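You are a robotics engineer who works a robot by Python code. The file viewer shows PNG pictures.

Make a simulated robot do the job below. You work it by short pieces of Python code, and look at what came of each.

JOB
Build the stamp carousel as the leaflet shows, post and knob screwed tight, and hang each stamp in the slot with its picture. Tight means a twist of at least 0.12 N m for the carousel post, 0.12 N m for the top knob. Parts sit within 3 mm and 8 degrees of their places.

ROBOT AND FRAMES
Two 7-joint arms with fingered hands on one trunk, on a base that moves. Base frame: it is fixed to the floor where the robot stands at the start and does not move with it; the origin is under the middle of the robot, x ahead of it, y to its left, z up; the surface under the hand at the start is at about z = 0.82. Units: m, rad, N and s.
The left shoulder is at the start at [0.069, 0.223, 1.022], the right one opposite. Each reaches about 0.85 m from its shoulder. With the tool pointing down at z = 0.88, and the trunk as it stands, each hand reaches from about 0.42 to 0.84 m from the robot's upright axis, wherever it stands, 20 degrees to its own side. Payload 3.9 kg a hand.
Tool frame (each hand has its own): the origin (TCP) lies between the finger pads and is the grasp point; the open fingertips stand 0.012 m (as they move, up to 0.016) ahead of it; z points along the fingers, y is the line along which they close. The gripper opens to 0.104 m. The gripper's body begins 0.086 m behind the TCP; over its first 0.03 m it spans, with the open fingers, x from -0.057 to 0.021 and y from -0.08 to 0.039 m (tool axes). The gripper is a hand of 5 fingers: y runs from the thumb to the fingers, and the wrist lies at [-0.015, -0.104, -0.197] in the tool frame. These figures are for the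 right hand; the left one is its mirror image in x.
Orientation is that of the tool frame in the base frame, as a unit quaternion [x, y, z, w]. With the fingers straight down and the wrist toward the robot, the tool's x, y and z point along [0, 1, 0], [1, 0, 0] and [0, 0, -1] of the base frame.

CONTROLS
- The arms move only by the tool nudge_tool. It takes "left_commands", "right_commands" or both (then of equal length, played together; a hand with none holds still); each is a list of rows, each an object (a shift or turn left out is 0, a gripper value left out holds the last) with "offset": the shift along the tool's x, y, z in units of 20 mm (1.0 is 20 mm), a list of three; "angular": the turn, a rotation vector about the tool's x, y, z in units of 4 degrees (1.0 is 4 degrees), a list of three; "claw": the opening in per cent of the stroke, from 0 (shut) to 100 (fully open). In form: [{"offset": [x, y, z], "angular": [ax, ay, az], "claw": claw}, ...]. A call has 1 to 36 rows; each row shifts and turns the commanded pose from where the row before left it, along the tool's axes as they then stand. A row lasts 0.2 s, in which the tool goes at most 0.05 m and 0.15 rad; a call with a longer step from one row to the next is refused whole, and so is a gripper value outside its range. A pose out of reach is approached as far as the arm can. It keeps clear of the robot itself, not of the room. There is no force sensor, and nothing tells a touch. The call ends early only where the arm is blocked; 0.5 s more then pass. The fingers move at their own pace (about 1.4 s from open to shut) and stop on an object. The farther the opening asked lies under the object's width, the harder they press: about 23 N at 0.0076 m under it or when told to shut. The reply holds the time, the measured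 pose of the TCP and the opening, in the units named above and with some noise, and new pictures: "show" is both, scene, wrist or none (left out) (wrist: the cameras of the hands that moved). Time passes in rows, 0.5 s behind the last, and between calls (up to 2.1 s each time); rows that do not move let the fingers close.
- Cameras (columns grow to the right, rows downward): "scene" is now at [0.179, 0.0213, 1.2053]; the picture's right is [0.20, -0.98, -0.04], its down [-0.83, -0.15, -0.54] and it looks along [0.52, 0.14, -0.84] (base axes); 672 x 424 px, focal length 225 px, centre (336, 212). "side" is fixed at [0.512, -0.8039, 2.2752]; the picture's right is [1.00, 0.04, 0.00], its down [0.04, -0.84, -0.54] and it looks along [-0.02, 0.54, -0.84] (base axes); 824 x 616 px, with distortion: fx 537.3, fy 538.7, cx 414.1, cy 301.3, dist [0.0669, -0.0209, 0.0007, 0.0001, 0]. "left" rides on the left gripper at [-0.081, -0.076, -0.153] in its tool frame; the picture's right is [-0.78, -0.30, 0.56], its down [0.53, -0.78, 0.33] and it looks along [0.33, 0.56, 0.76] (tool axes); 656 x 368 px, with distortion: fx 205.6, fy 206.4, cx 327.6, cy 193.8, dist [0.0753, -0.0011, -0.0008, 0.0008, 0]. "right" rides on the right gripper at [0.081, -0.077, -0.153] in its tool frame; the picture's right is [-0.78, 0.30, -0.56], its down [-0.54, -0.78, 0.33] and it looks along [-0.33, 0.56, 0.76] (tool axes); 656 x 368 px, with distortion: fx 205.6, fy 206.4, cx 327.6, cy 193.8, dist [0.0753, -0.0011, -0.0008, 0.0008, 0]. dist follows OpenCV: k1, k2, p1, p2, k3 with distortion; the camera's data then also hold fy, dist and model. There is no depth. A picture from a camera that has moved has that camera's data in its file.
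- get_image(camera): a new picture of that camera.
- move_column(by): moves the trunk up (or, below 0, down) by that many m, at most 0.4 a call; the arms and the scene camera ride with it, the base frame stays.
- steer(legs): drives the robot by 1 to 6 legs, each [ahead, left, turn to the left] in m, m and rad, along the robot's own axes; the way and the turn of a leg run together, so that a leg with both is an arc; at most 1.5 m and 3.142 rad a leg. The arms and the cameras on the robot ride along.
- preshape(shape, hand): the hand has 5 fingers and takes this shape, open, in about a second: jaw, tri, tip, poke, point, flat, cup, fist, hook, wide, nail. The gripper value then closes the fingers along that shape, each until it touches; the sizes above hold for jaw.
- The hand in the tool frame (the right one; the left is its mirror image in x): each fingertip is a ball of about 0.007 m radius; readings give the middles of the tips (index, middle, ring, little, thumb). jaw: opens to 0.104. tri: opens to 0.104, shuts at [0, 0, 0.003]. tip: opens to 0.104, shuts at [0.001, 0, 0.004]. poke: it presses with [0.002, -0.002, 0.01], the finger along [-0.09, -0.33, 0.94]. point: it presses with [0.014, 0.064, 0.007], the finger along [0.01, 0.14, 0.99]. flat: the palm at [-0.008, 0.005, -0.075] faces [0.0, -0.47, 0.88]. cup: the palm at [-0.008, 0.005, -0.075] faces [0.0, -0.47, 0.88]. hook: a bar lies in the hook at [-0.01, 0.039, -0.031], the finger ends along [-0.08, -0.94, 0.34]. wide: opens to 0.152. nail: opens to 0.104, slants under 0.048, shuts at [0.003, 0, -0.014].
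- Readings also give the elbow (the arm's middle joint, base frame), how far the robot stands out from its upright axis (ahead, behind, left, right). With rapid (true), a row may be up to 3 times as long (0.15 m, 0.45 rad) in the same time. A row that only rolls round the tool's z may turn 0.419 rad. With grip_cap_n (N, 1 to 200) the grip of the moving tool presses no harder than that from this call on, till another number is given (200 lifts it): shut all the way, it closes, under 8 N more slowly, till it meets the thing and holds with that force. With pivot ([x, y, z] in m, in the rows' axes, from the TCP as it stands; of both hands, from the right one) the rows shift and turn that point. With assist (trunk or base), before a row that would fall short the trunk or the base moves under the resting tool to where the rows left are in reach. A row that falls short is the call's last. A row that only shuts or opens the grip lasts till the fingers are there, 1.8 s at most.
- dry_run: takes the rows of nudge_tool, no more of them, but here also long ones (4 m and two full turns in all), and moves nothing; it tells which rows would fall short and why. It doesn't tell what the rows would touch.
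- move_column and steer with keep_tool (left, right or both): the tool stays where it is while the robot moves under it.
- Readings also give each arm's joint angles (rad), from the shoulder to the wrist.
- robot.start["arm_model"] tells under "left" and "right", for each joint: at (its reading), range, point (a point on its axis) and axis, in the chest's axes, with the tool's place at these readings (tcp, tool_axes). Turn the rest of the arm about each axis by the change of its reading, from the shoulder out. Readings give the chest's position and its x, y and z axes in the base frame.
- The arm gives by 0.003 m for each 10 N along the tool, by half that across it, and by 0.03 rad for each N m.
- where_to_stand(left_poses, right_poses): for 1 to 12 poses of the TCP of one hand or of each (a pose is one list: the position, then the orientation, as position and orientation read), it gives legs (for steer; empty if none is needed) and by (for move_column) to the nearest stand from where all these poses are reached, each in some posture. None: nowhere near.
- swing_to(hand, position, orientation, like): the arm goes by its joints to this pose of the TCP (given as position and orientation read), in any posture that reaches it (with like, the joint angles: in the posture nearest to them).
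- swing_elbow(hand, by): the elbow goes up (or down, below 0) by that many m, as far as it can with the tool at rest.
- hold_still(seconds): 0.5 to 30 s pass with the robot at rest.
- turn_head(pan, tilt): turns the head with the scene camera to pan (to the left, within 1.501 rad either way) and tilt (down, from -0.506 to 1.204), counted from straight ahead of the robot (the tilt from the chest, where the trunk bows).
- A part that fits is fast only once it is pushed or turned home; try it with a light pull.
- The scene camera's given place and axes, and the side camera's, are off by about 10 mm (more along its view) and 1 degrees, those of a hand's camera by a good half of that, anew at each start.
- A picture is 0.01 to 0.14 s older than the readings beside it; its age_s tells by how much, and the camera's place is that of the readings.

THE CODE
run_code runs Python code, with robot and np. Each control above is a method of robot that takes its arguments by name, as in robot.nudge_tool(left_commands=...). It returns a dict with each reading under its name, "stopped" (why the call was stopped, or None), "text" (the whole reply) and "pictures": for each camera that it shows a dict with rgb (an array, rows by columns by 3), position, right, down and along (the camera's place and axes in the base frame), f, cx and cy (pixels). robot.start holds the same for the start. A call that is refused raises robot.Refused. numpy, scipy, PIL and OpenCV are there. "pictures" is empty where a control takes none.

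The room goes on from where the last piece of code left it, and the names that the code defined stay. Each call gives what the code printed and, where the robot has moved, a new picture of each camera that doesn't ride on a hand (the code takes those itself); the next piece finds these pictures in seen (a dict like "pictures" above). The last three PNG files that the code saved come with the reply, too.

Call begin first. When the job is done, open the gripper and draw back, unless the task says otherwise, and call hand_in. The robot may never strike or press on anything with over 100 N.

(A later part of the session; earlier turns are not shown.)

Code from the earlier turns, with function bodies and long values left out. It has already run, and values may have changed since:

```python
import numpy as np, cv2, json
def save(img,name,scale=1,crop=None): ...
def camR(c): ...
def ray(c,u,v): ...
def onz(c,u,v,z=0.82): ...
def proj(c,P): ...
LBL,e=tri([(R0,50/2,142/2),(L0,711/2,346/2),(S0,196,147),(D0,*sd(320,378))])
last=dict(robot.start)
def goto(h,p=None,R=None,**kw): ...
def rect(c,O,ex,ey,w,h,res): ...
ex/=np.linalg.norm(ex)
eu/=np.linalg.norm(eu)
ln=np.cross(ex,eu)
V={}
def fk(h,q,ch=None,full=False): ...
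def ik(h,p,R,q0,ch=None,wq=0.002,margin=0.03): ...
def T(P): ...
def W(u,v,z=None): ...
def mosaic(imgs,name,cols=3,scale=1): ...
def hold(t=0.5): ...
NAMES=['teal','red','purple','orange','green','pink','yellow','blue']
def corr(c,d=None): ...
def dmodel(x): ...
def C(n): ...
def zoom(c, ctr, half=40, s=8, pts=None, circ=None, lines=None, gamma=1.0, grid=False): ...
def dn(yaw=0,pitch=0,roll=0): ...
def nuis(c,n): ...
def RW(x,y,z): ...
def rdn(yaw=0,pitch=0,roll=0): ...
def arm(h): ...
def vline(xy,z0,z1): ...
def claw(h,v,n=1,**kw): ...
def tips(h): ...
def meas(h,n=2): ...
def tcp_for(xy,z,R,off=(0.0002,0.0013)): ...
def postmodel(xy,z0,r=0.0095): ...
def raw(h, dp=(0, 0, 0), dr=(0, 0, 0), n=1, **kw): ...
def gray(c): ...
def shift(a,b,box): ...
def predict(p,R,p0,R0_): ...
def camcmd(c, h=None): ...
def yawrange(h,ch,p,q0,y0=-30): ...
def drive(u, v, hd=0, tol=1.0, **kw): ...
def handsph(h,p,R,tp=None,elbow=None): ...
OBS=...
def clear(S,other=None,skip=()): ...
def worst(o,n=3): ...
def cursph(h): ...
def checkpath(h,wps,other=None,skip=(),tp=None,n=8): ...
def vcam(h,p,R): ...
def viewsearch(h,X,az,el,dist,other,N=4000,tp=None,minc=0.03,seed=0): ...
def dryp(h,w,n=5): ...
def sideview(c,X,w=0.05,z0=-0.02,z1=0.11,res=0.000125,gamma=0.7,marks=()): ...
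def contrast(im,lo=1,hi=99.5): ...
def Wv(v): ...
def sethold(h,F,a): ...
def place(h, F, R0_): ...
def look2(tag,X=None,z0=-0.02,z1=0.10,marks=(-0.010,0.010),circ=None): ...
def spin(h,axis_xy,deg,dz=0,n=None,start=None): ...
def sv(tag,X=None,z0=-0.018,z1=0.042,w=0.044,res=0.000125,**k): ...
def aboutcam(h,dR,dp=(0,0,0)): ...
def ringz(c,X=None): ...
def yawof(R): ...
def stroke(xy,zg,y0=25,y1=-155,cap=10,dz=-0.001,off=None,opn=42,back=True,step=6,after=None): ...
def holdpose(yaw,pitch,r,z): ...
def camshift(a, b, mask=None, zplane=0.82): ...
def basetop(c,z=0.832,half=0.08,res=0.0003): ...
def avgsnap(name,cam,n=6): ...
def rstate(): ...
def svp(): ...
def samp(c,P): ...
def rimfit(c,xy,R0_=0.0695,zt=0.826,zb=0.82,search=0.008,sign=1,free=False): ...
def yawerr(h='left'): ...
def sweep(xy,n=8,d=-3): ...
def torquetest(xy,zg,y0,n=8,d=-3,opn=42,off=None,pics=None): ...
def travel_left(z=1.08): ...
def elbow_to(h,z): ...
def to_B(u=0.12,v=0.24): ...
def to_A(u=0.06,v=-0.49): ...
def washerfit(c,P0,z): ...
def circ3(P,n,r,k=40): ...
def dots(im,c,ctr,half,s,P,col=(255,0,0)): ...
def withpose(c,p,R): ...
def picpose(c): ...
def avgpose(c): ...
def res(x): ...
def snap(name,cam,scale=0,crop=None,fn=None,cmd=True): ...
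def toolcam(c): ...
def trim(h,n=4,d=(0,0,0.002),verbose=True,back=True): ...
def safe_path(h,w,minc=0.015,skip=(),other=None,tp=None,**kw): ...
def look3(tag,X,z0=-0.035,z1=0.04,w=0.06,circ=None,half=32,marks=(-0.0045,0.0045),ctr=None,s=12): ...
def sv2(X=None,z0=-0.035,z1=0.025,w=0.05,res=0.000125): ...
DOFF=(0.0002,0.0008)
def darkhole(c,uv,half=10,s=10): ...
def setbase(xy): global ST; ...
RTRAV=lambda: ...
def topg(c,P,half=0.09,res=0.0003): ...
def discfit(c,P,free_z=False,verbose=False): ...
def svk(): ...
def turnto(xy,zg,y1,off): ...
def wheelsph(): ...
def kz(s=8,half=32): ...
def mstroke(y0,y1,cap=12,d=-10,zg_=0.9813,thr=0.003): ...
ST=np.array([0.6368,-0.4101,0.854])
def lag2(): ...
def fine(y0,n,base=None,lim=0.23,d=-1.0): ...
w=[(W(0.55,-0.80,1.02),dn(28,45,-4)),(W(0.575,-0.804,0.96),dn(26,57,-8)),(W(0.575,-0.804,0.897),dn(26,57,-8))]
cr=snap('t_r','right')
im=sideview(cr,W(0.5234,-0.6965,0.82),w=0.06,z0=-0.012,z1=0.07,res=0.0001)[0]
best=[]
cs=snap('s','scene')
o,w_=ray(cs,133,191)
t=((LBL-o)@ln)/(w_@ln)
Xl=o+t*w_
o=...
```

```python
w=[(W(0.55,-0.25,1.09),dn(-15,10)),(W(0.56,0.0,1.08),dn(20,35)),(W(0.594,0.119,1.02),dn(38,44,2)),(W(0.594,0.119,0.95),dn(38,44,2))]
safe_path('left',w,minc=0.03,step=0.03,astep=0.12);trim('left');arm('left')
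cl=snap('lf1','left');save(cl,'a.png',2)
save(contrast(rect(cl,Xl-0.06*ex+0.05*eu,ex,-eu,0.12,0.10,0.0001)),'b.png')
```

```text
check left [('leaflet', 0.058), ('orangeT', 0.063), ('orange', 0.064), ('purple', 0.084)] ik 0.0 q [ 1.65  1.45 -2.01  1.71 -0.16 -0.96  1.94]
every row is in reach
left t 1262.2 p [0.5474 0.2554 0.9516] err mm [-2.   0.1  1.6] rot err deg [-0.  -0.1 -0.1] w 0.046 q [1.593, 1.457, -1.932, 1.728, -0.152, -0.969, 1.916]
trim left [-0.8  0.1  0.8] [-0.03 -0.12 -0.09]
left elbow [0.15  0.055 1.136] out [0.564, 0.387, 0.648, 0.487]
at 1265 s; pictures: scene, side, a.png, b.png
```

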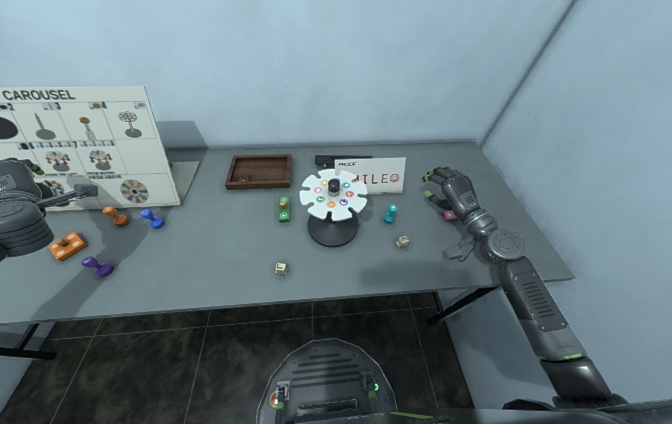

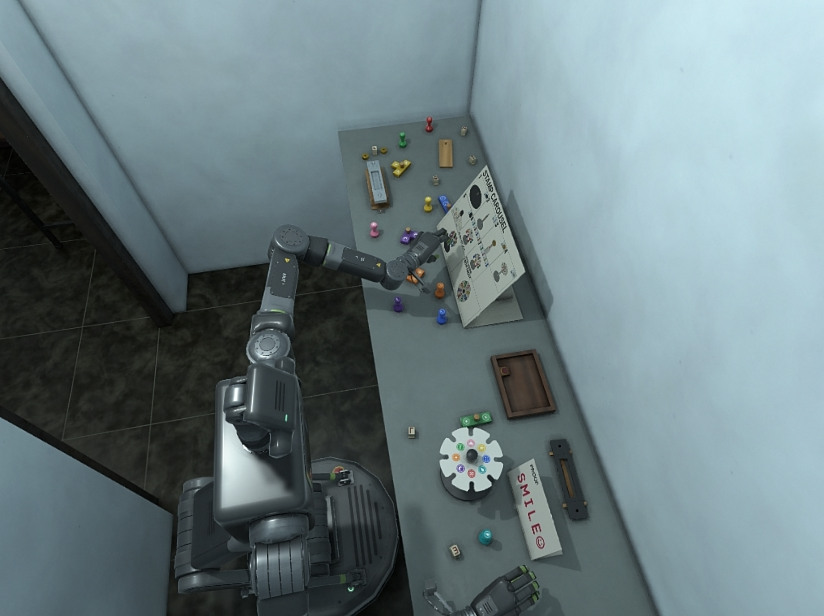

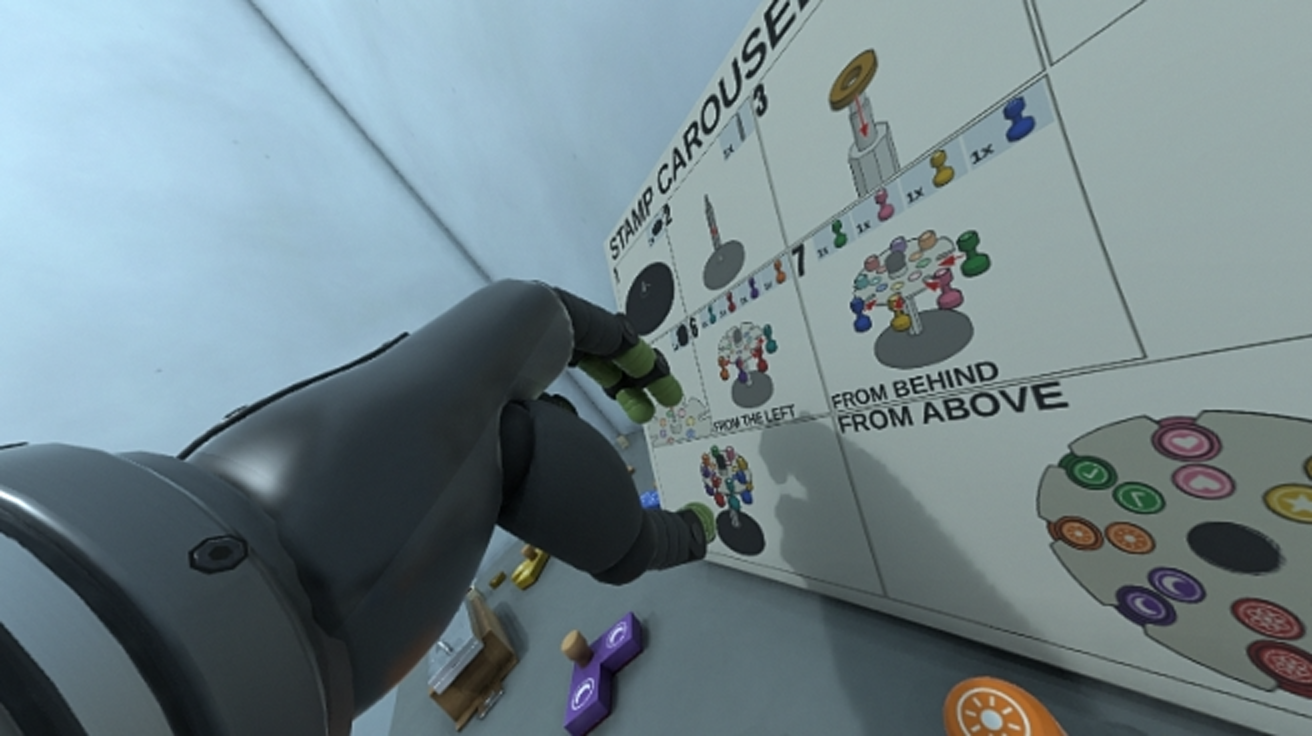

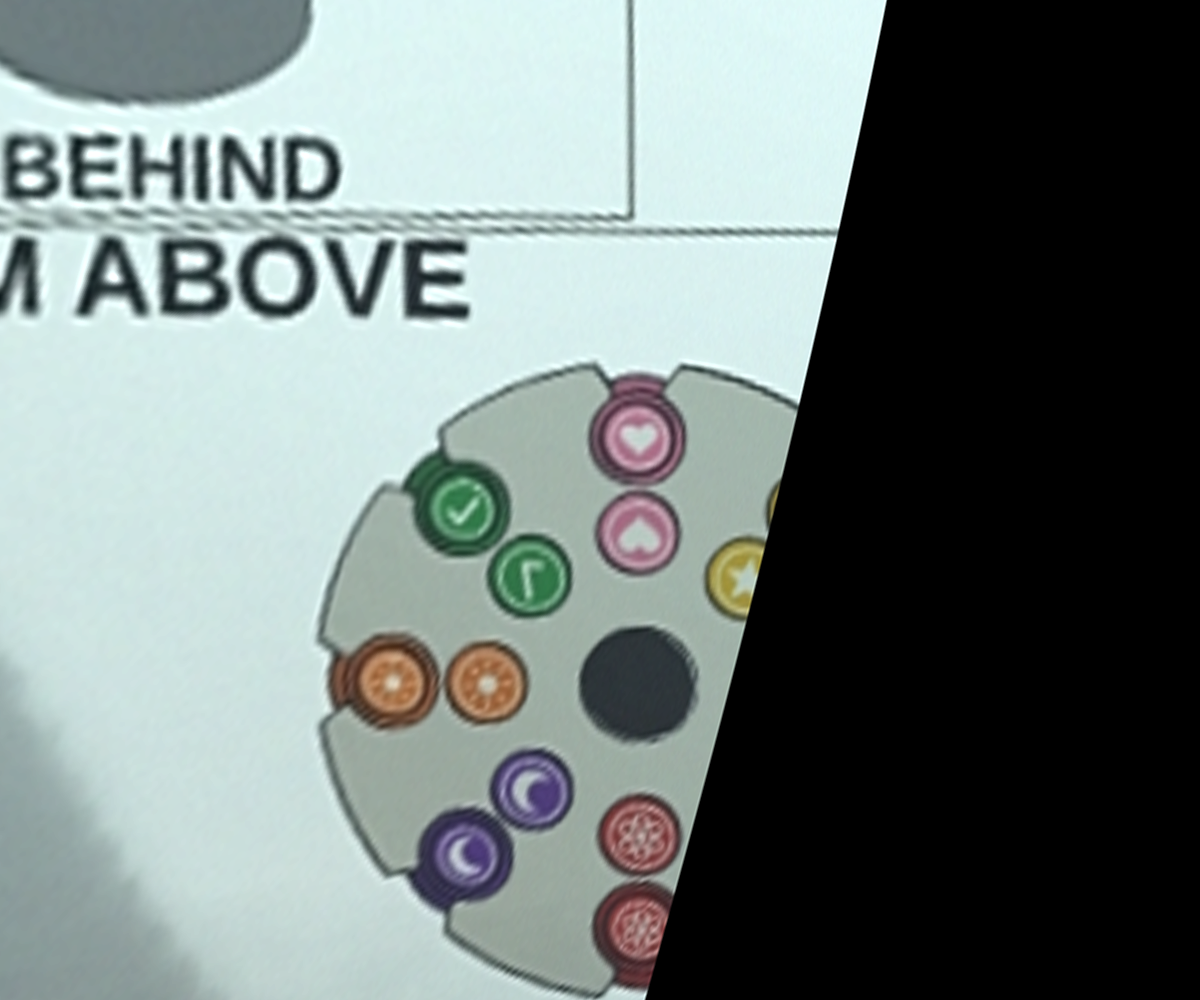

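```python
w=[(W(0.60,0.03,0.97),dn(25,44,2))]
safe_path('left',w,minc=0.025,step=0.02,astep=0.1)
cl=snap('lf2','left');save(cl,'a.png',2)
LP=rect(cl,Xl-0.045*ex+0.03*eu,ex,-eu,0.09,0.08,0.00007)
save(contrast(LP),'b.png')
```

```text
check left [('orange', 0.051), ('leaflet', 0.059), ('orangeT', 0.069), ('purple', 0.086)] ik 0.0001 q [ 1.62  1.48 -1.91  1.91 -0.18 -0.91  1.85]
every row is in reach
left t 1266.5 p [0.5784 0.1714 0.9708] err mm [2.3 1.2 0.8] rot err deg [ 0.2 -0.1  0.3] w 0.046 q [1.583, 1.478, -1.869, 1.918, -0.178, -0.923, 1.834]
at 1266 s; pictures: scene, side, a.png, b.png
```

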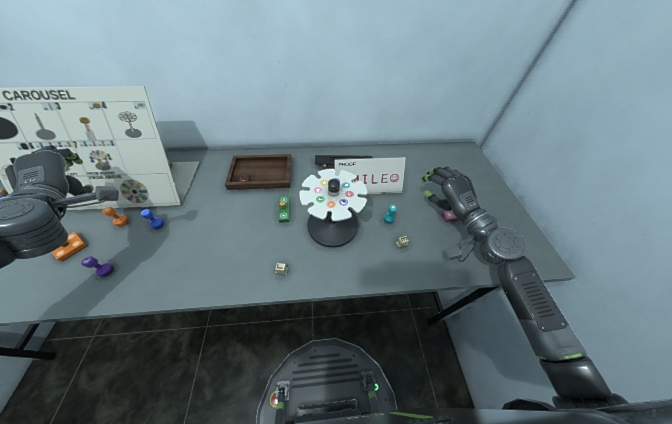

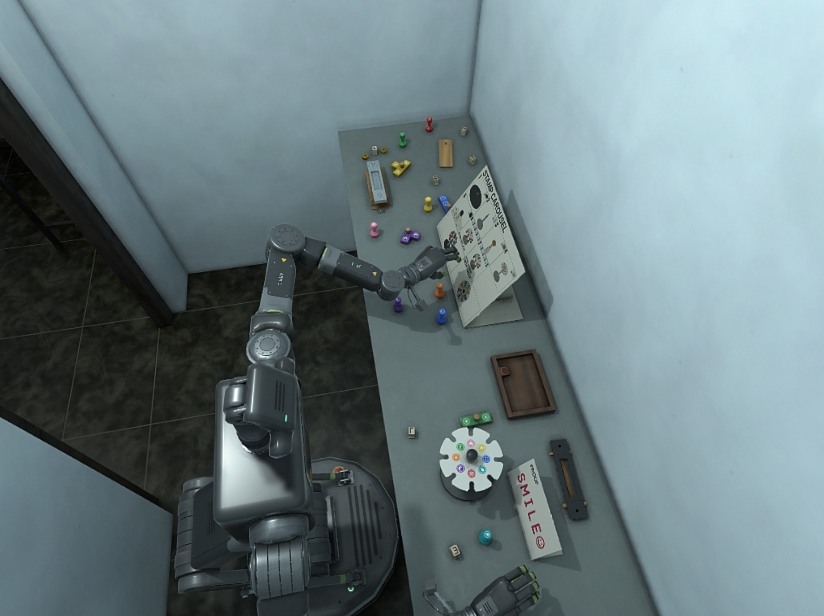

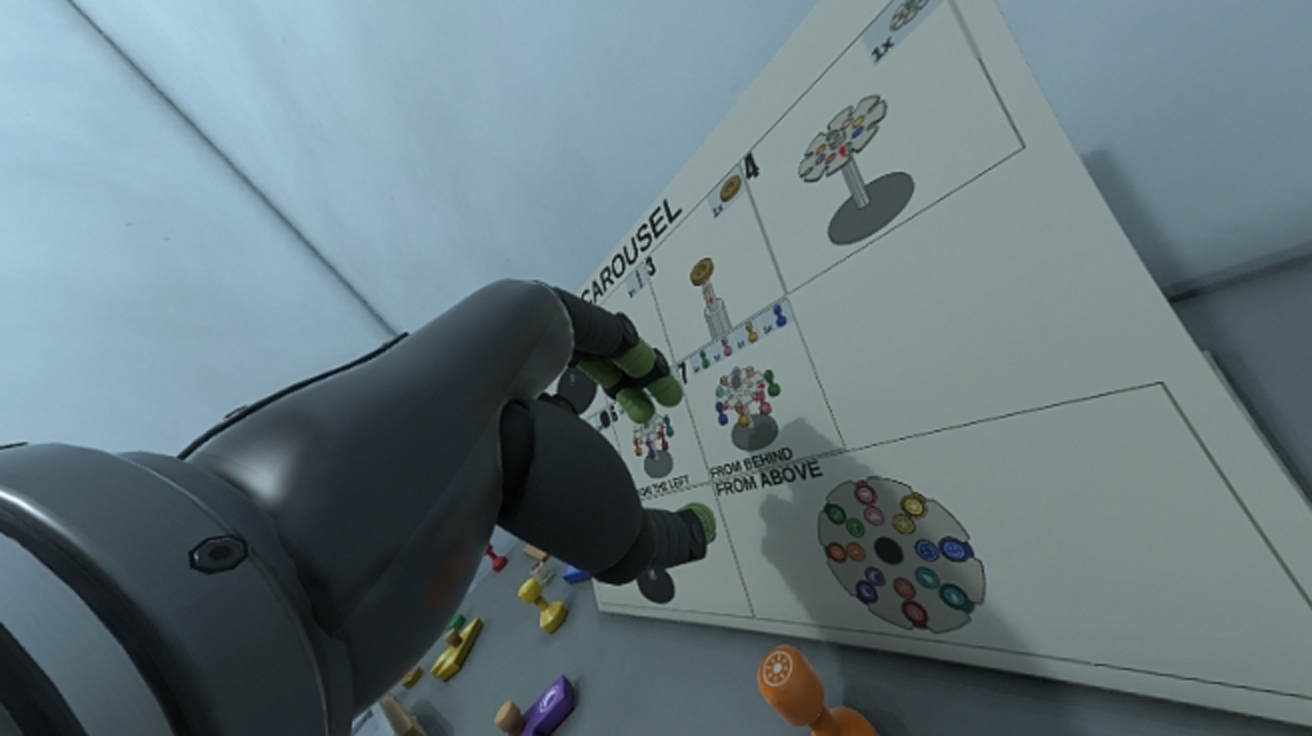

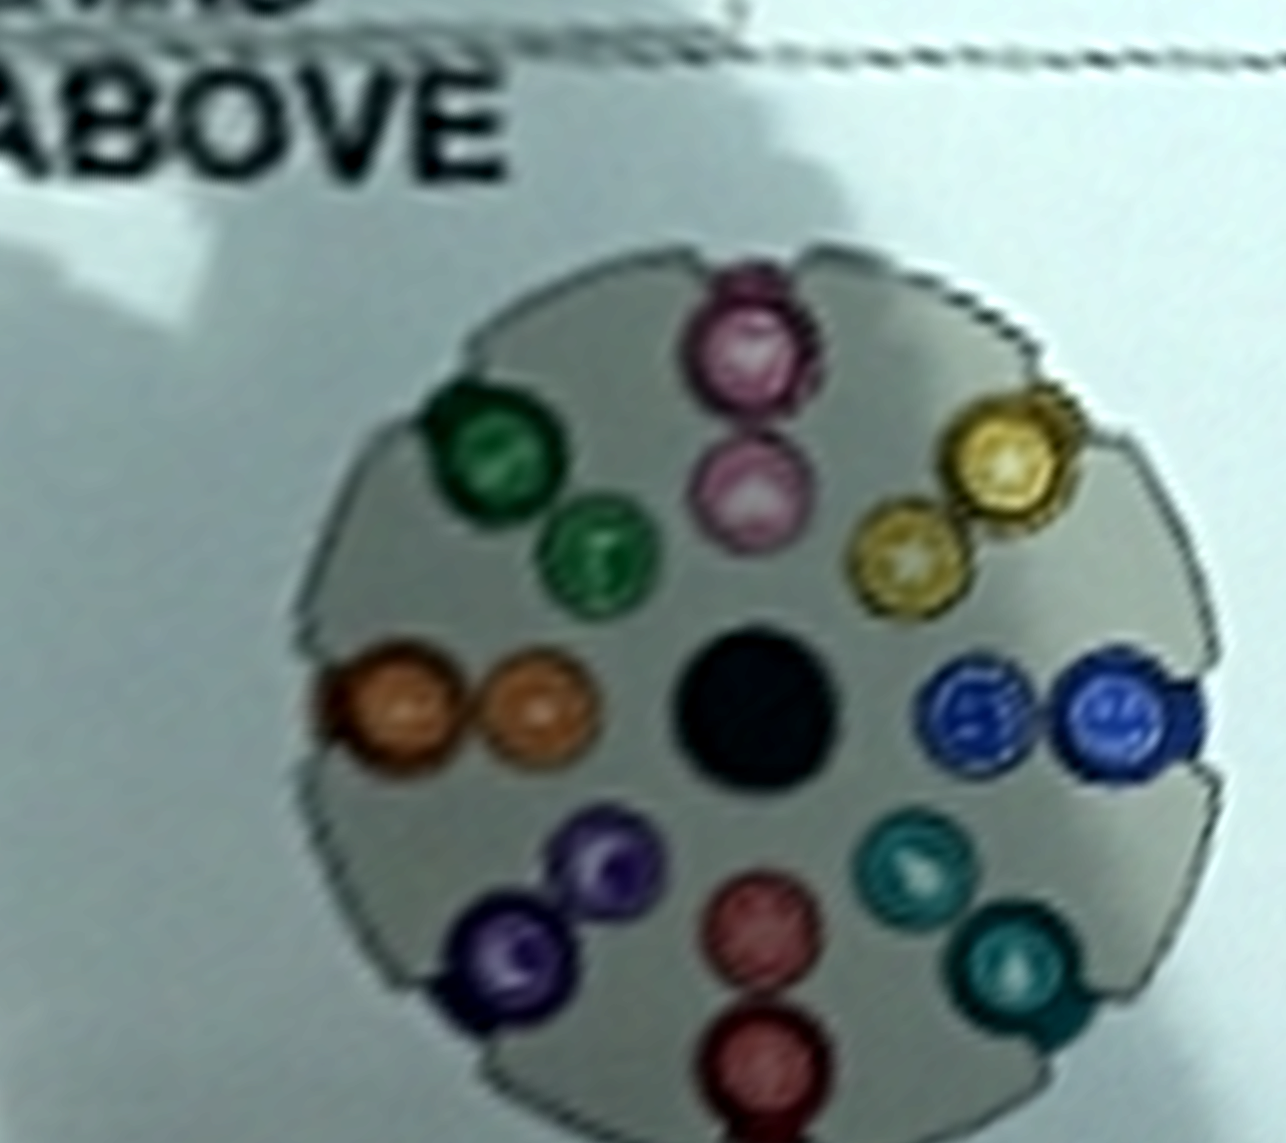

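```python
w=[(W(0.58,0.0,1.07),dn(20,35)),(W(0.55,-0.25,1.10),dn(-15,10)),(W(0.52,-0.55,1.10),dn(-50))]
safe_path('left',w,minc=0.025,step=0.03,astep=0.12);arm('left')
tp=tips('left')
def yawscan(xy,z,yaws,skip=(),h='left',other=None,q0=None,pitch=0):
    q=np.array(last[h+'_joint angles']) if q0 is None else q0
    other=cursph('right' if h=='left' else 'left') if other is None else other
    for y in yaws:
        R=dn(y,pitch);p=tcp_for(xy,z,R,DOFF);q,e=ik(h,p,R,q)
        S=handsph(h,p,R,tp,fk(h,q,None,True)[2][3]);o=clear(S,other,tuple(skip)+('wheel','stud'))
        d=np.hypot(S[:,0]-ST[0],S[:,1]-ST[1])
        o['disc']=np.min(np.hypot(np.maximum(0,d-0.081),np.maximum(0,np.abs(S[:,2]-0.955)-0.003))-S[:,3])
        o['knob']=np.min(np.hypot(np.maximum(0,d-0.014),np.maximum(0,S[:,2]-0.993))-S[:,3])
        print(y,'ik',round(e,4),worst(o,3),q.round(1))
yawscan(W(0.5234,-0.6965),0.872,range(-50,-171,-15),skip=('teal',))
yawscan(W(0.5234,-0.6965),0.872,range(-35,41,15),skip=('teal',))
```

```text
check left [('leaflet', 0.072), ('orange', 0.073), ('blue', 0.097), ('stud', 0.099)] ik 0.0 q [ 1.95  0.37 -1.5   1.7   1.58 -1.14  0.54]
every row is in reach
left t 1272.4 p [ 0.6366 -0.4117  1.0989] err mm [ 1.9  0.6 -1.1] rot err deg [0.4 0.1 0.1] w 0.046 q [1.963, 0.367, -1.497, 1.691, 1.581, -1.157, 0.543]
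left elbow [ 0.387 -0.169  1.243] out [0.545, 0.389, 0.381, 0.493]
-50 ik 0.0 [('disc', 0.022), ('table', 0.04), ('knob', 0.042)] [ 1.6 -0.1 -1.8  1.4  1.1 -0.8  0.8]
-65 ik 0.0 [('disc', 0.021), ('knob', 0.03), ('table', 0.04)] [ 1.6 -0.1 -1.8  1.3  1.4 -0.7  0.4]
-80 ik 0.0 [('disc', 0.016), ('knob', 0.025), ('table', 0.04)] [ 1.6 -0.1 -1.7  1.2  1.7 -0.8 -0.2]
-95 ik 0.0 [('disc', 0.016), ('knob', 0.031), ('table', 0.04)] [ 1.5 -0.1 -1.6  1.1  1.8 -0.9 -0.6]
-110 ik 0.0 [('disc', 0.019), ('knob', 0.034), ('table', 0.04)] [ 1.5 -0.2 -1.5  0.8  1.9 -1.1 -1. ]
-125 ik 0.0 [('knob', 0.019), ('disc', 0.025), ('other', 0.036)] [ 1.5 -0.3 -1.5  0.5  2.  -1.4 -1.4]
-140 ik 0.0191 [('knob', 0.018), ('other', 0.034), ('dieE', 0.034)] [ 1.5 -0.4 -1.6  0.5  2.1 -1.5 -1.6]
-155 ik 0.0463 [('knob', 0.033), ('dieE', 0.034), ('other', 0.036)] [ 1.5 -0.4 -1.7  0.4  2.3 -1.5 -1.9]
-170 ik 0.0708 [('dieE', 0.034), ('card2', 0.039), ('other', 0.039)] [ 1.6 -0.4 -1.8  0.5  2.3 -1.6 -2. ]
-35 ik 0.0 [('disc', 0.023), ('table', 0.04), ('card2', 0.044)] [ 1.7 -0.1 -1.8  1.4  1.  -1.   1.2]
-20 ik 0.0 [('disc', 0.023), ('dieE', 0.039), ('table', 0.04)] [ 1.7 -0.2 -1.8  1.4  1.  -1.1  1.5]
-5 ik 0.0 [('disc', 0.021), ('dieE', 0.034), ('table', 0.04)] [ 1.7 -0.3 -1.8  1.3  1.  -1.3  1.7]
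10 ik 0.0001 [('disc', 0.017), ('dieE', 0.031), ('other', 0.038)] [ 1.6 -0.4 -1.8  1.2  1.  -1.5  1.8]
25 ik 0.0414 [('disc', 0.013), ('other', 0.024), ('dieE', 0.032)] [ 1.4 -0.4 -1.5  1.1  0.7 -1.8  1.9]
40 ik 0.0913 [('disc', 0.014), ('other', 0.021), ('dieE', 0.035)] [ 1.3 -0.4 -1.4  1.   0.7 -2.   2.1]
at 1272 s; pictures: scene, side
```

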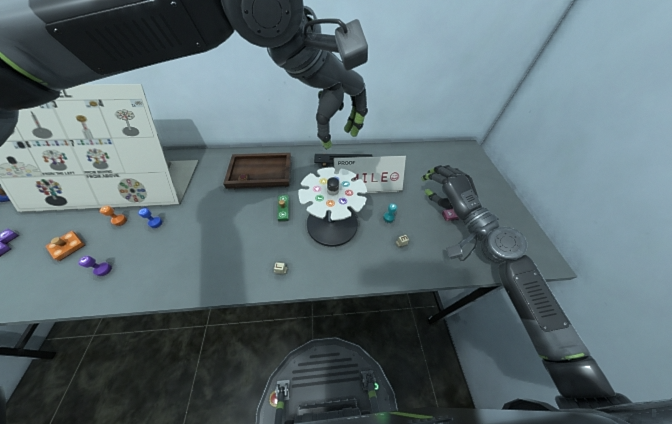

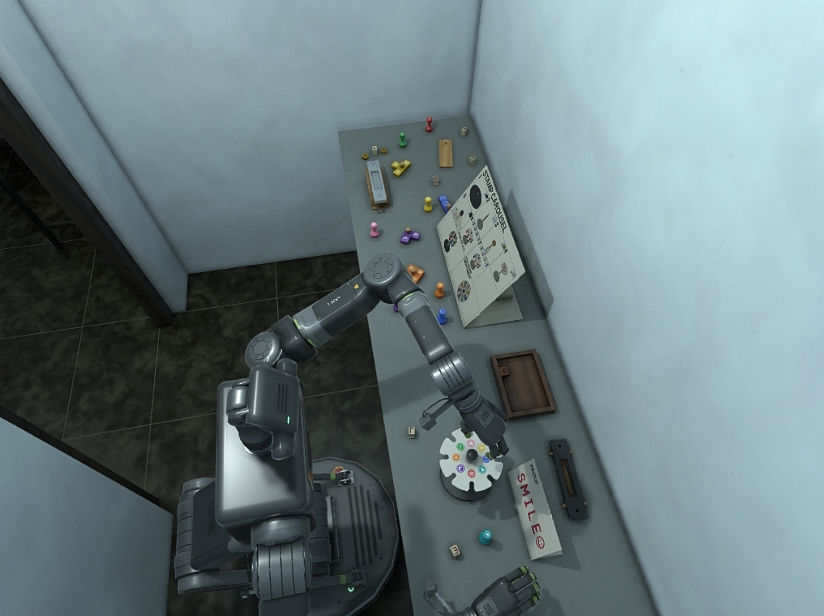

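```python
goto('left',W(0.53,-0.56,1.02),dn(-50),verbose=False);trim('left')
snap('dA','left')
turnto(W(0.53,-0.56),1.02,-110,DOFF);snap('dB','left')
turnto(W(0.53,-0.56),1.02,0,DOFF);snap('dC','left')
for k in 'ABC': print(discfit(C('d'+k),np.r_[ST[:2],0.957]))
xy=W(0.5234,-0.6995)[:2]
w=[(tcp_for(xy,1.03,dn(-10),DOFF),dn(-10)),(tcp_for(xy,0.91,dn(-10),DOFF),dn(-10))]
safe_path('left',w,minc=0.012,skip=('teal','wheel'),other=np.r_[cursph('right'),wheelsph()],step=0.02);trim('left')
snap('tA','left');turnto(xy,0.91,-60,DOFF);snap('tB','left')
mosaic([zoom(C(k),np.r_[xy,0.85],45,9) for k in ('tA','tB')],'a.png',cols=2)
save(C('tB'),'b.png',2)
```

```text
trim left [ 2.6  0.3 -1.2] [0.32 0.02 0.18]
(array([ 0.6317, -0.4013,  0.957 ]), np.float64(-0.7908059989557401), ['blue', 'pink', 'red', 'green', 'purple', 'orange'], np.float64(0.69))
(array([ 0.6308, -0.401 ,  0.957 ]), np.float64(-0.7872597311998994), ['yellow', 'teal', 'pink', 'red', 'green', 'purple', 'orange'], np.float64(0.43))
(array([ 0.6313, -0.4011,  0.957 ]), np.float64(-0.7882116210315164), ['blue', 'yellow', 'red', 'purple', 'orange'], np.float64(0.75))
check left [('stud', 0.032), ('other', 0.033), ('card2', 0.056), ('card3', 0.057)] ik 0.0 q [ 1.76 -0.25 -1.84  1.34  1.09 -1.25  1.59]
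every row is in reach
left t 1284.8 p [ 0.6717 -0.559   0.9096] err mm [-0.7 -1.9 -0.4] rot err deg [0. 0. 0.] w 0.046 q [1.562, -0.23, -1.623, 1.339, 0.869, -1.429, 1.471]
trim left [-0.7 -1.2 -0.8] [-0.01 -0.1   0.12]
at 1289 s; pictures: scene, side, a.png, b.png
```

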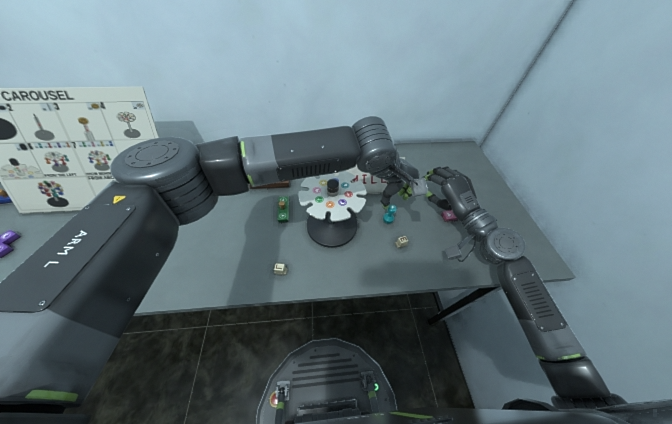

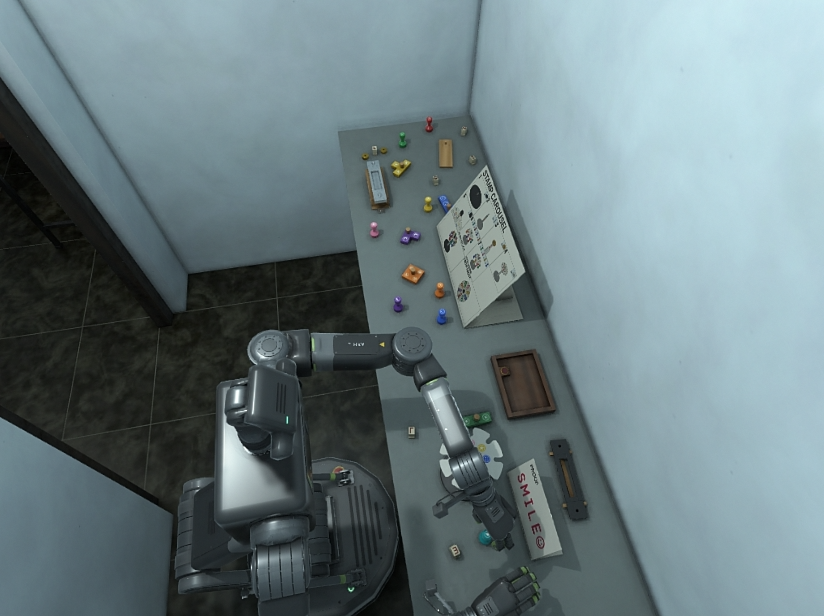

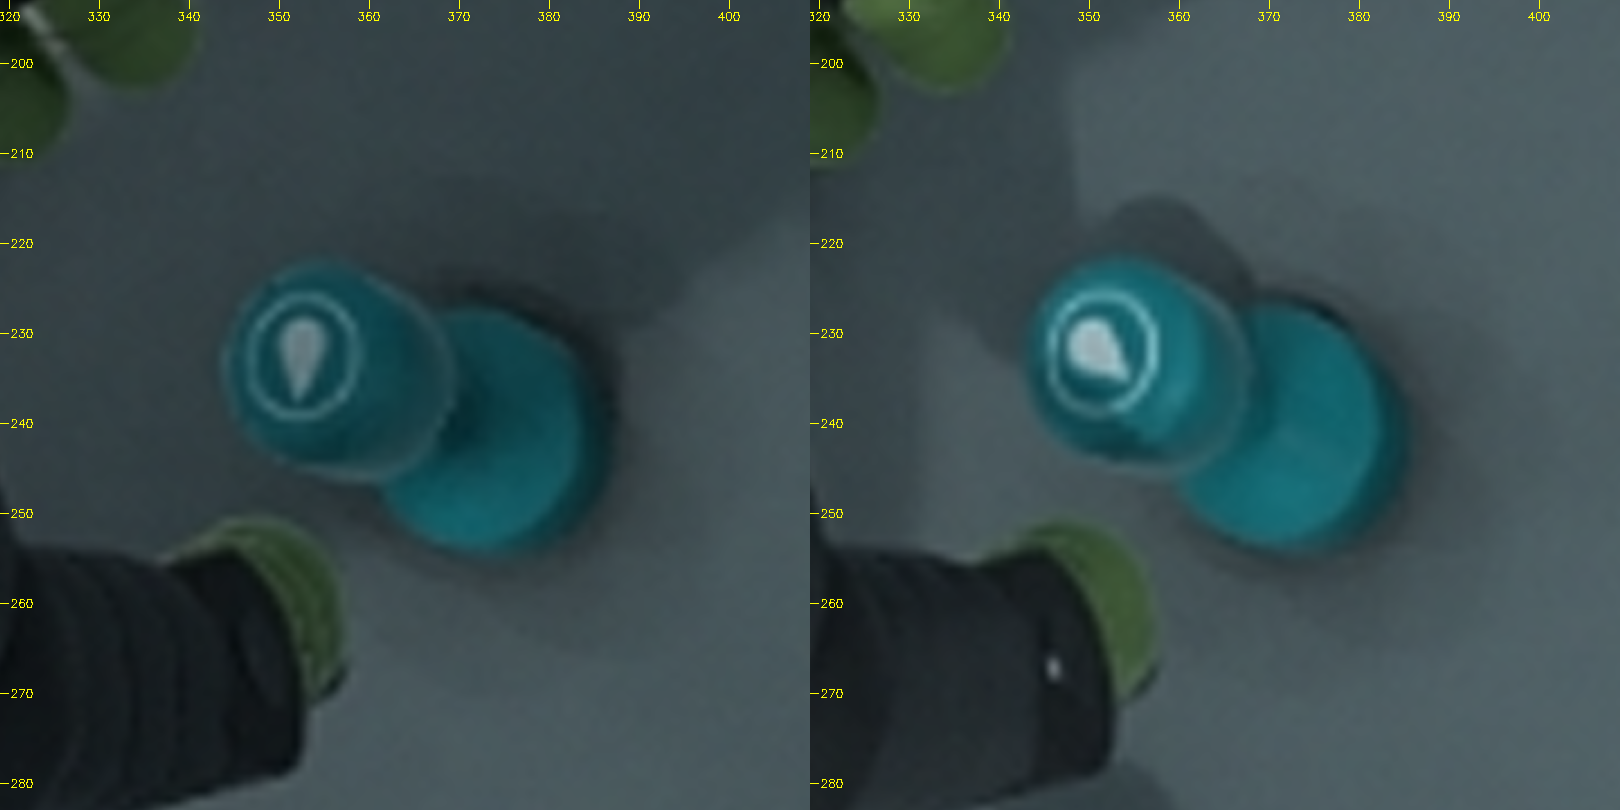

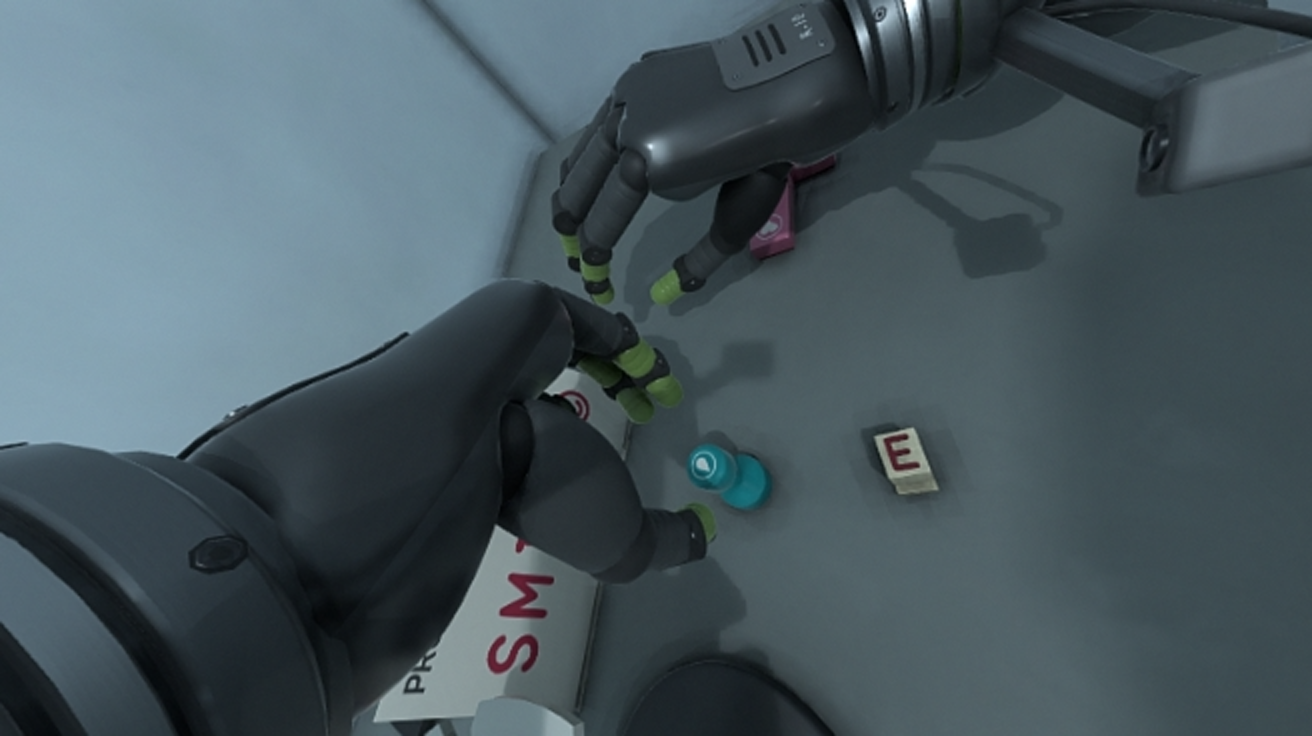

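```python
from scipy.optimize import minimize
from scipy.ndimage import map_coordinates, gaussian_filter
def plane(c,P,half,res,ex_=np.array([1.,0,0]),ey_=np.array([0,1.,0])):
    # image[i,j] = point P + (j-n)*res*ex + (i-n)*res*ey
    n=int(round(half/res));g=(np.arange(2*n+1)-n)*res;X,Y=np.meshgrid(g,g)
    Q=np.array(P)+X[...,None]*ex_+Y[...,None]*ey_
    uv=proj(c,Q.reshape(-1,3)).reshape(X.shape+(2,)).astype(np.float32)
    return cv2.remap(c['rgb'],uv[...,0],uv[...,1],cv2.INTER_CUBIC),X,Y
def white(im):
    im=im.astype(np.float32);return np.log(im.min(-1)+0.3*im.mean(-1)+8)
RR=0.0068
def ringfit(c,P,srch=0.012,rr=None,res=0.0002):
    rr=rr or RR;im,X,Y=plane(c,P,srch+0.011,res);g=white(im)
    n=int(0.0095/res);k=(np.arange(2*n+1)-n)*res;r=np.hypot(*np.meshgrid(k,k))
    pos=np.exp(-((r-rr)/0.0005)**2);neg=np.exp(-((r-rr-0.0017)/0.0005)**2)
    K=(pos/pos.sum()-neg/neg.sum()).astype(np.float32)
    s=cv2.filter2D(g,-1,K);s[np.hypot(X,Y)>srch]=-9
    i,j=np.unravel_index(np.argmax(s),s.shape)
    dx=0.5*(s[i,j-1]-s[i,j+1])/(s[i,j-1]-2*s[i,j]+s[i,j+1]);dy=0.5*(s[i-1,j]-s[i+1,j])/(s[i-1,j]-2*s[i,j]+s[i+1,j])
    return np.array(P)+[X[i,j]+dx*res,Y[i,j]+dy*res,0],float(s[i,j])
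ZT=0.8765
for rr in (0.0060,0.0064,0.0068,0.0072,0.0076):
    print(rr,[ (np.round(a,4).tolist(),round(b,3)) for a,b in [ringfit(C(k),np.r_[xy,ZT],rr=rr) for k in ('tA','tB')]])
PROF=np.array([(13.5,0),(15,1.5),(15,11),(5,21.5),(5,38.5),(8.5,38.5),(11,41),(11,53.5),(8.3,56.5)])/1000
def sil(c,top_,ax,x0,y0,w,h,s=4,prof=None):
    prof=PROF if prof is None else prof
    ax=np.array(ax)/np.linalg.norm(ax);e1=np.cross(ax,[1,0,0]);e1/=np.linalg.norm(e1);e2=np.cross(ax,e1)
    a=np.linspace(0,2*np.pi,32,endpoint=False);circ=np.outer(np.cos(a),e1)+np.outer(np.sin(a),e2)
    pts=np.concatenate([top_+(z-prof[-1,1])*ax+r*circ for r,z in prof]);uv=((proj(c,pts)-[x0,y0]+0.5)*s-0.5).reshape(len(prof),32,2)
    M=np.zeros((h*s,w*s),np.uint8)
    for i in range(len(prof)-1):
        hull=cv2.convexHull(np.concatenate(uv[i:i+2]).astype(np.float32))[:,0]
        cv2.fillConvexPoly(M,np.round(hull*16).astype(np.int32),255,cv2.LINE_8,4)
    return M
def overlay(c,top_,ax=(0,0,1),half=32,s=10,gamma=0.7):
    u=proj(c,np.array(top_)-0.025*np.array(ax));x0,y0=int(round(u[0]))-half,int(round(u[1]))-half
    im=cv2.resize(np.pad(c['rgb'],((100,100),(100,100),(0,0)))[y0+100:y0+100+2*half,x0+100:x0+100+2*half],None,fx=s,fy=s,interpolation=cv2.INTER_CUBIC);im=(255*(im/255.)**gamma).astype(np.uint8)
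    M=sil(c,np.array(top_),ax,x0,y0,2*half,2*half,s);cs,_=cv2.findContours(M,cv2.RETR_EXTERNAL,cv2.CHAIN_APPROX_NONE)
    for q in cs[0][::5,0]: im[q[1],q[0]]=(255,255,0)
    t=(proj(c,top_)-[x0,y0]+0.5)*s-0.5;cv2.drawMarker(im,(int(t[0]),int(t[1])),(255,0,0),cv2.MARKER_CROSS,9,1)
    return im
Ps=[ringfit(C(k),np.r_[xy,ZT])[0] for k in ('tA','tB')];P=np.mean(Ps,0)
mosaic([overlay(C('tA'),P),overlay(C('tB'),P),overlay(C('t_r'),P,half=64,s=5)],'a.png',cols=3)
```

```text
0.006 [([0.6737, -0.5578, 0.8765], 0.336), ([0.6742, -0.5579, 0.8765], 0.439)]
0.0064 [([0.6738, -0.5578, 0.8765], 0.57), ([0.6744, -0.558, 0.8765], 0.664)]
0.0068 [([0.6737, -0.5578, 0.8765], 0.545), ([0.6744, -0.558, 0.8765], 0.641)]
0.0072 [([0.6734, -0.558, 0.8765], 0.351), ([0.6745, -0.5582, 0.8765], 0.439)]
0.0076 [([0.6728, -0.5585, 0.8765], 0.222), ([0.6752, -0.5587, 0.8765], 0.257)]
at 1289 s; pictures: a.png
```

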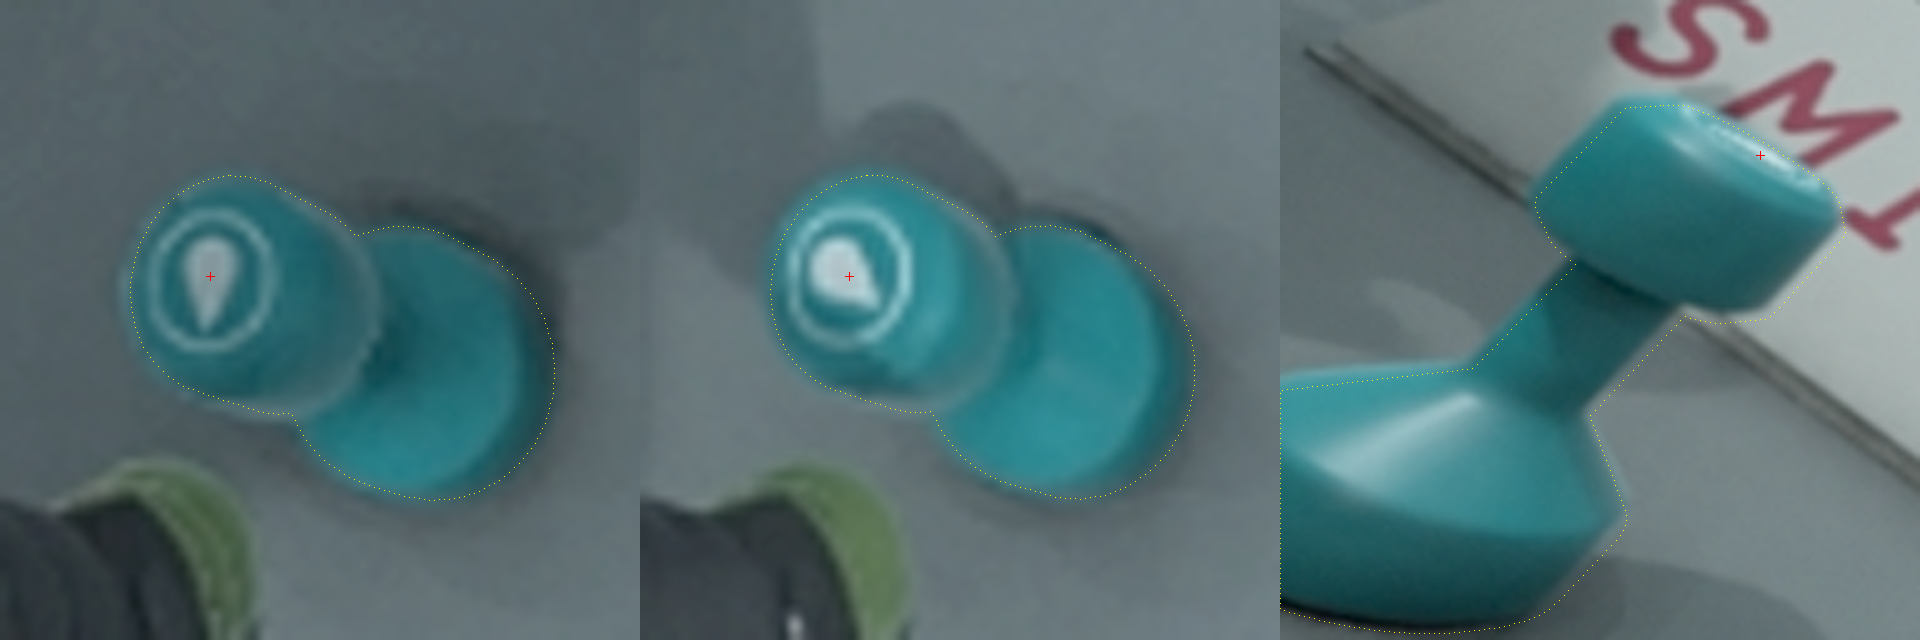

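```python
RR=0.0066
def icon(c,P,up,rr,n=24):
    u=np.array([np.cos(up),np.sin(up),0]);r=np.array([u[1],-u[0],0])
    im,_,_=plane(c,P,1.25*rr,1.25*rr/n,r,-u);return im
TPL={};tiles=[]
for n in NAMES:
    cand=[]
    for k in 'ABC':
        c=C('d'+k);ctr,a,ns,res=discfit(c,np.r_[ST[:2],0.957])
        if n not in ns: continue
        P0=dmodel(np.r_[ctr,0.0369,a])[n];b=max([ringfit(c,P0,0.002,rr)+(rr,) for rr in (0.0078,0.008,0.0082,0.0084)],key=lambda t:t[1])
        up=a-NAMES.index(n)*np.pi/4+np.pi
        cand.append((np.linalg.norm(c['position']-P0),icon(c,b[0],up,0.0082),b[1],b[2],np.linalg.norm(b[0][:2]-ctr[:2])))
    cand.sort(key=lambda t:t[0]);print(n,[(round(t[0],3),round(t[2],2),t[3],round(t[4],4)) for t in cand])
    TPL[n]=cand[0][1];tiles.append(cv2.resize(cand[0][1],None,fx=4,fy=4,interpolation=cv2.INTER_CUBIC))
g_=np.hypot(*np.meshgrid(np.arange(49)-24,np.arange(49)-24));MSK=g_<24/1.25*0.85
def iconangle(c,P,n):
    t=white(TPL[n])[MSK];t=(t-t.mean())/t.std();an=np.radians(np.arange(0,360,2));sc=[]
    for a in an:
        s=white(icon(c,P,a,RR))[MSK];sc.append(((s-s.mean())/s.std()*t).mean())
    sc=np.array(sc);i=np.argmax(sc);return np.degrees(an[i]),round(float(sc[i]),2)
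for k in ('tA','tB'):
    P_=ringfit(C(k),P)[0];a,s=iconangle(C(k),P_,'teal');print(a,s);tiles.append(cv2.resize(icon(C(k),P_,np.radians(a),RR),None,fx=4,fy=4,interpolation=cv2.INTER_CUBIC))
mosaic(tiles,'a.png',cols=5)
print('target up',np.degrees(-0.788)+135)
```

```text
teal [(np.float64(0.243), 0.29, 0.0078, np.float64(0.0368))]
red [(np.float64(0.227), 0.15, 0.0078, np.float64(0.0369)), (np.float64(0.23), 0.12, 0.0078, np.float64(0.0369)), (np.float64(0.24), 0.02, 0.0078, np.float64(0.0371))]
purple [(np.float64(0.221), 0.24, 0.0078, np.float64(0.0368)), (np.float64(0.228), 0.19, 0.0078, np.float64(0.0369)), (np.float64(0.232), 0.16, 0.0078, np.float64(0.037))]
orange [(np.float64(0.221), 0.12, 0.0078, np.float64(0.0368)), (np.float64(0.222), 0.09, 0.0078, np.float64(0.0369)), (np.float64(0.238), 0.06, 0.0078, np.float64(0.0368))]
green [(np.float64(0.217), 0.26, 0.0078, np.float64(0.0369)), (np.float64(0.229), 0.2, 0.0078, np.float64(0.0369))]
pink [(np.float64(0.219), 0.15, 0.0078, np.float64(0.0369)), (np.float64(0.24), 0.11, 0.0078, np.float64(0.0369))]
yellow [(np.float64(0.228), 0.0, 0.0078, np.float64(0.037)), (np.float64(0.26), 0.01, 0.0084, np.float64(0.0356))]
blue [(np.float64(0.249), 0.16, 0.0084, np.float64(0.0372)), (np.float64(0.251), 0.06, 0.0078, np.float64(0.0373))]
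156.0 0.86
158.0 0.87
target up 89.85092574369114
at 1289 s; pictures: a.png
```

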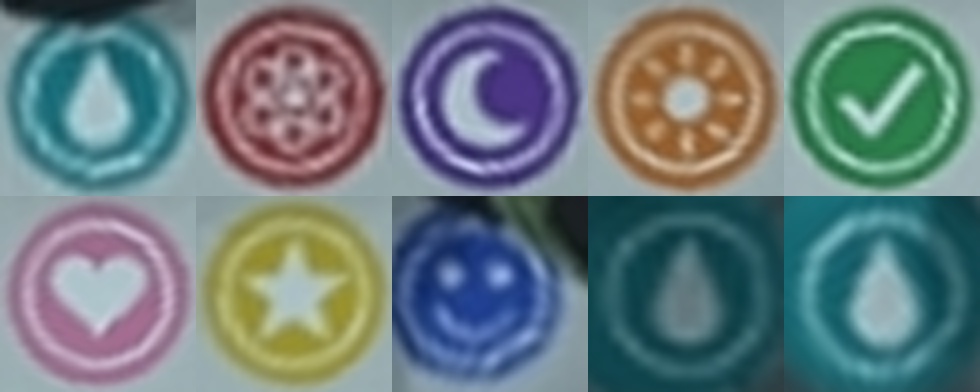

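```python
for n in NAMES:
    cand=[]
    for k in 'ABC':
        c=C('d'+k);ctr,a,ns,res=discfit(c,np.r_[ST[:2],0.957])
        if n not in ns or (n,k)==('blue','A'): continue
        P0=dmodel(np.r_[ctr,0.0369,a])[n];b=ringfit(c,P0,0.0008,0.0076)
        cand.append((np.linalg.norm(c['position']-P0),icon(c,b[0] if np.linalg.norm(b[0]-P0)<0.0007 else P0,a-NAMES.index(n)*np.pi/4+np.pi,0.0077)))
    cand.sort(key=lambda t:t[0]);TPL[n]=cand[0][1]
print([iconangle(C(k),ringfit(C(k),P)[0],'teal') for k in ('tA','tB')])
xy=P[:2];ZG=0.8715
turnto(xy,0.91,-30,DOFF);trim('left',4)
c=snap('tC','left');P2=ringfit(c,P)[0];print(P2,P);xy=(P2[:2]+P[:2])/2
goto('left',tcp_for(xy,ZG,dn(-30),DOFF),dn(-30),step=0.008)
svs=lambda X,z0=-0.005,z1=0.08:sideview(snap('s','right'),X,w=0.08,z0=z0,z1=z1,res=0.000125)[0]
a0=svs(np.r_[xy,0.82]);b0=overlay(snap('l','left'),np.r_[xy,ZT])
claw('left',0,grip_cap_n=5);hold(0.5);claw('left',0,grip_cap_n=8)
print(last['left_gripper_width'],(tips('left')[[0,1,4]]*1000).round(1))
a1=svs(np.r_[xy,0.82]);b1=overlay(snap('l','left'),np.r_[xy,ZT])
mosaic([a0,a1,b0,b1],'a.png',cols=2)
```

```text
[(np.float64(156.0), 0.95), (np.float64(160.0), 0.95)]
trim left [-0.2  0.8 -0.1] [-0.43  0.24 -0.25]
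[ 0.6733 -0.557   0.8765] [ 0.6741 -0.5579  0.8765]
left t 1295.1 p [ 0.6737 -0.5559  0.8725] err mm [0.8 1.5 1. ] rot err deg [ 0.1 -0.2 -0.2] w 0.046 q [1.47, -0.131, -1.632, 1.382, 0.838, -1.182, 1.14]
0.0129 [[ -8.5  10.4   4.9]
 [  9.6  12.3   4.1]
 [  0.2 -18.2   2.7]]
at 1298 s; pictures: scene, side, a.png
```

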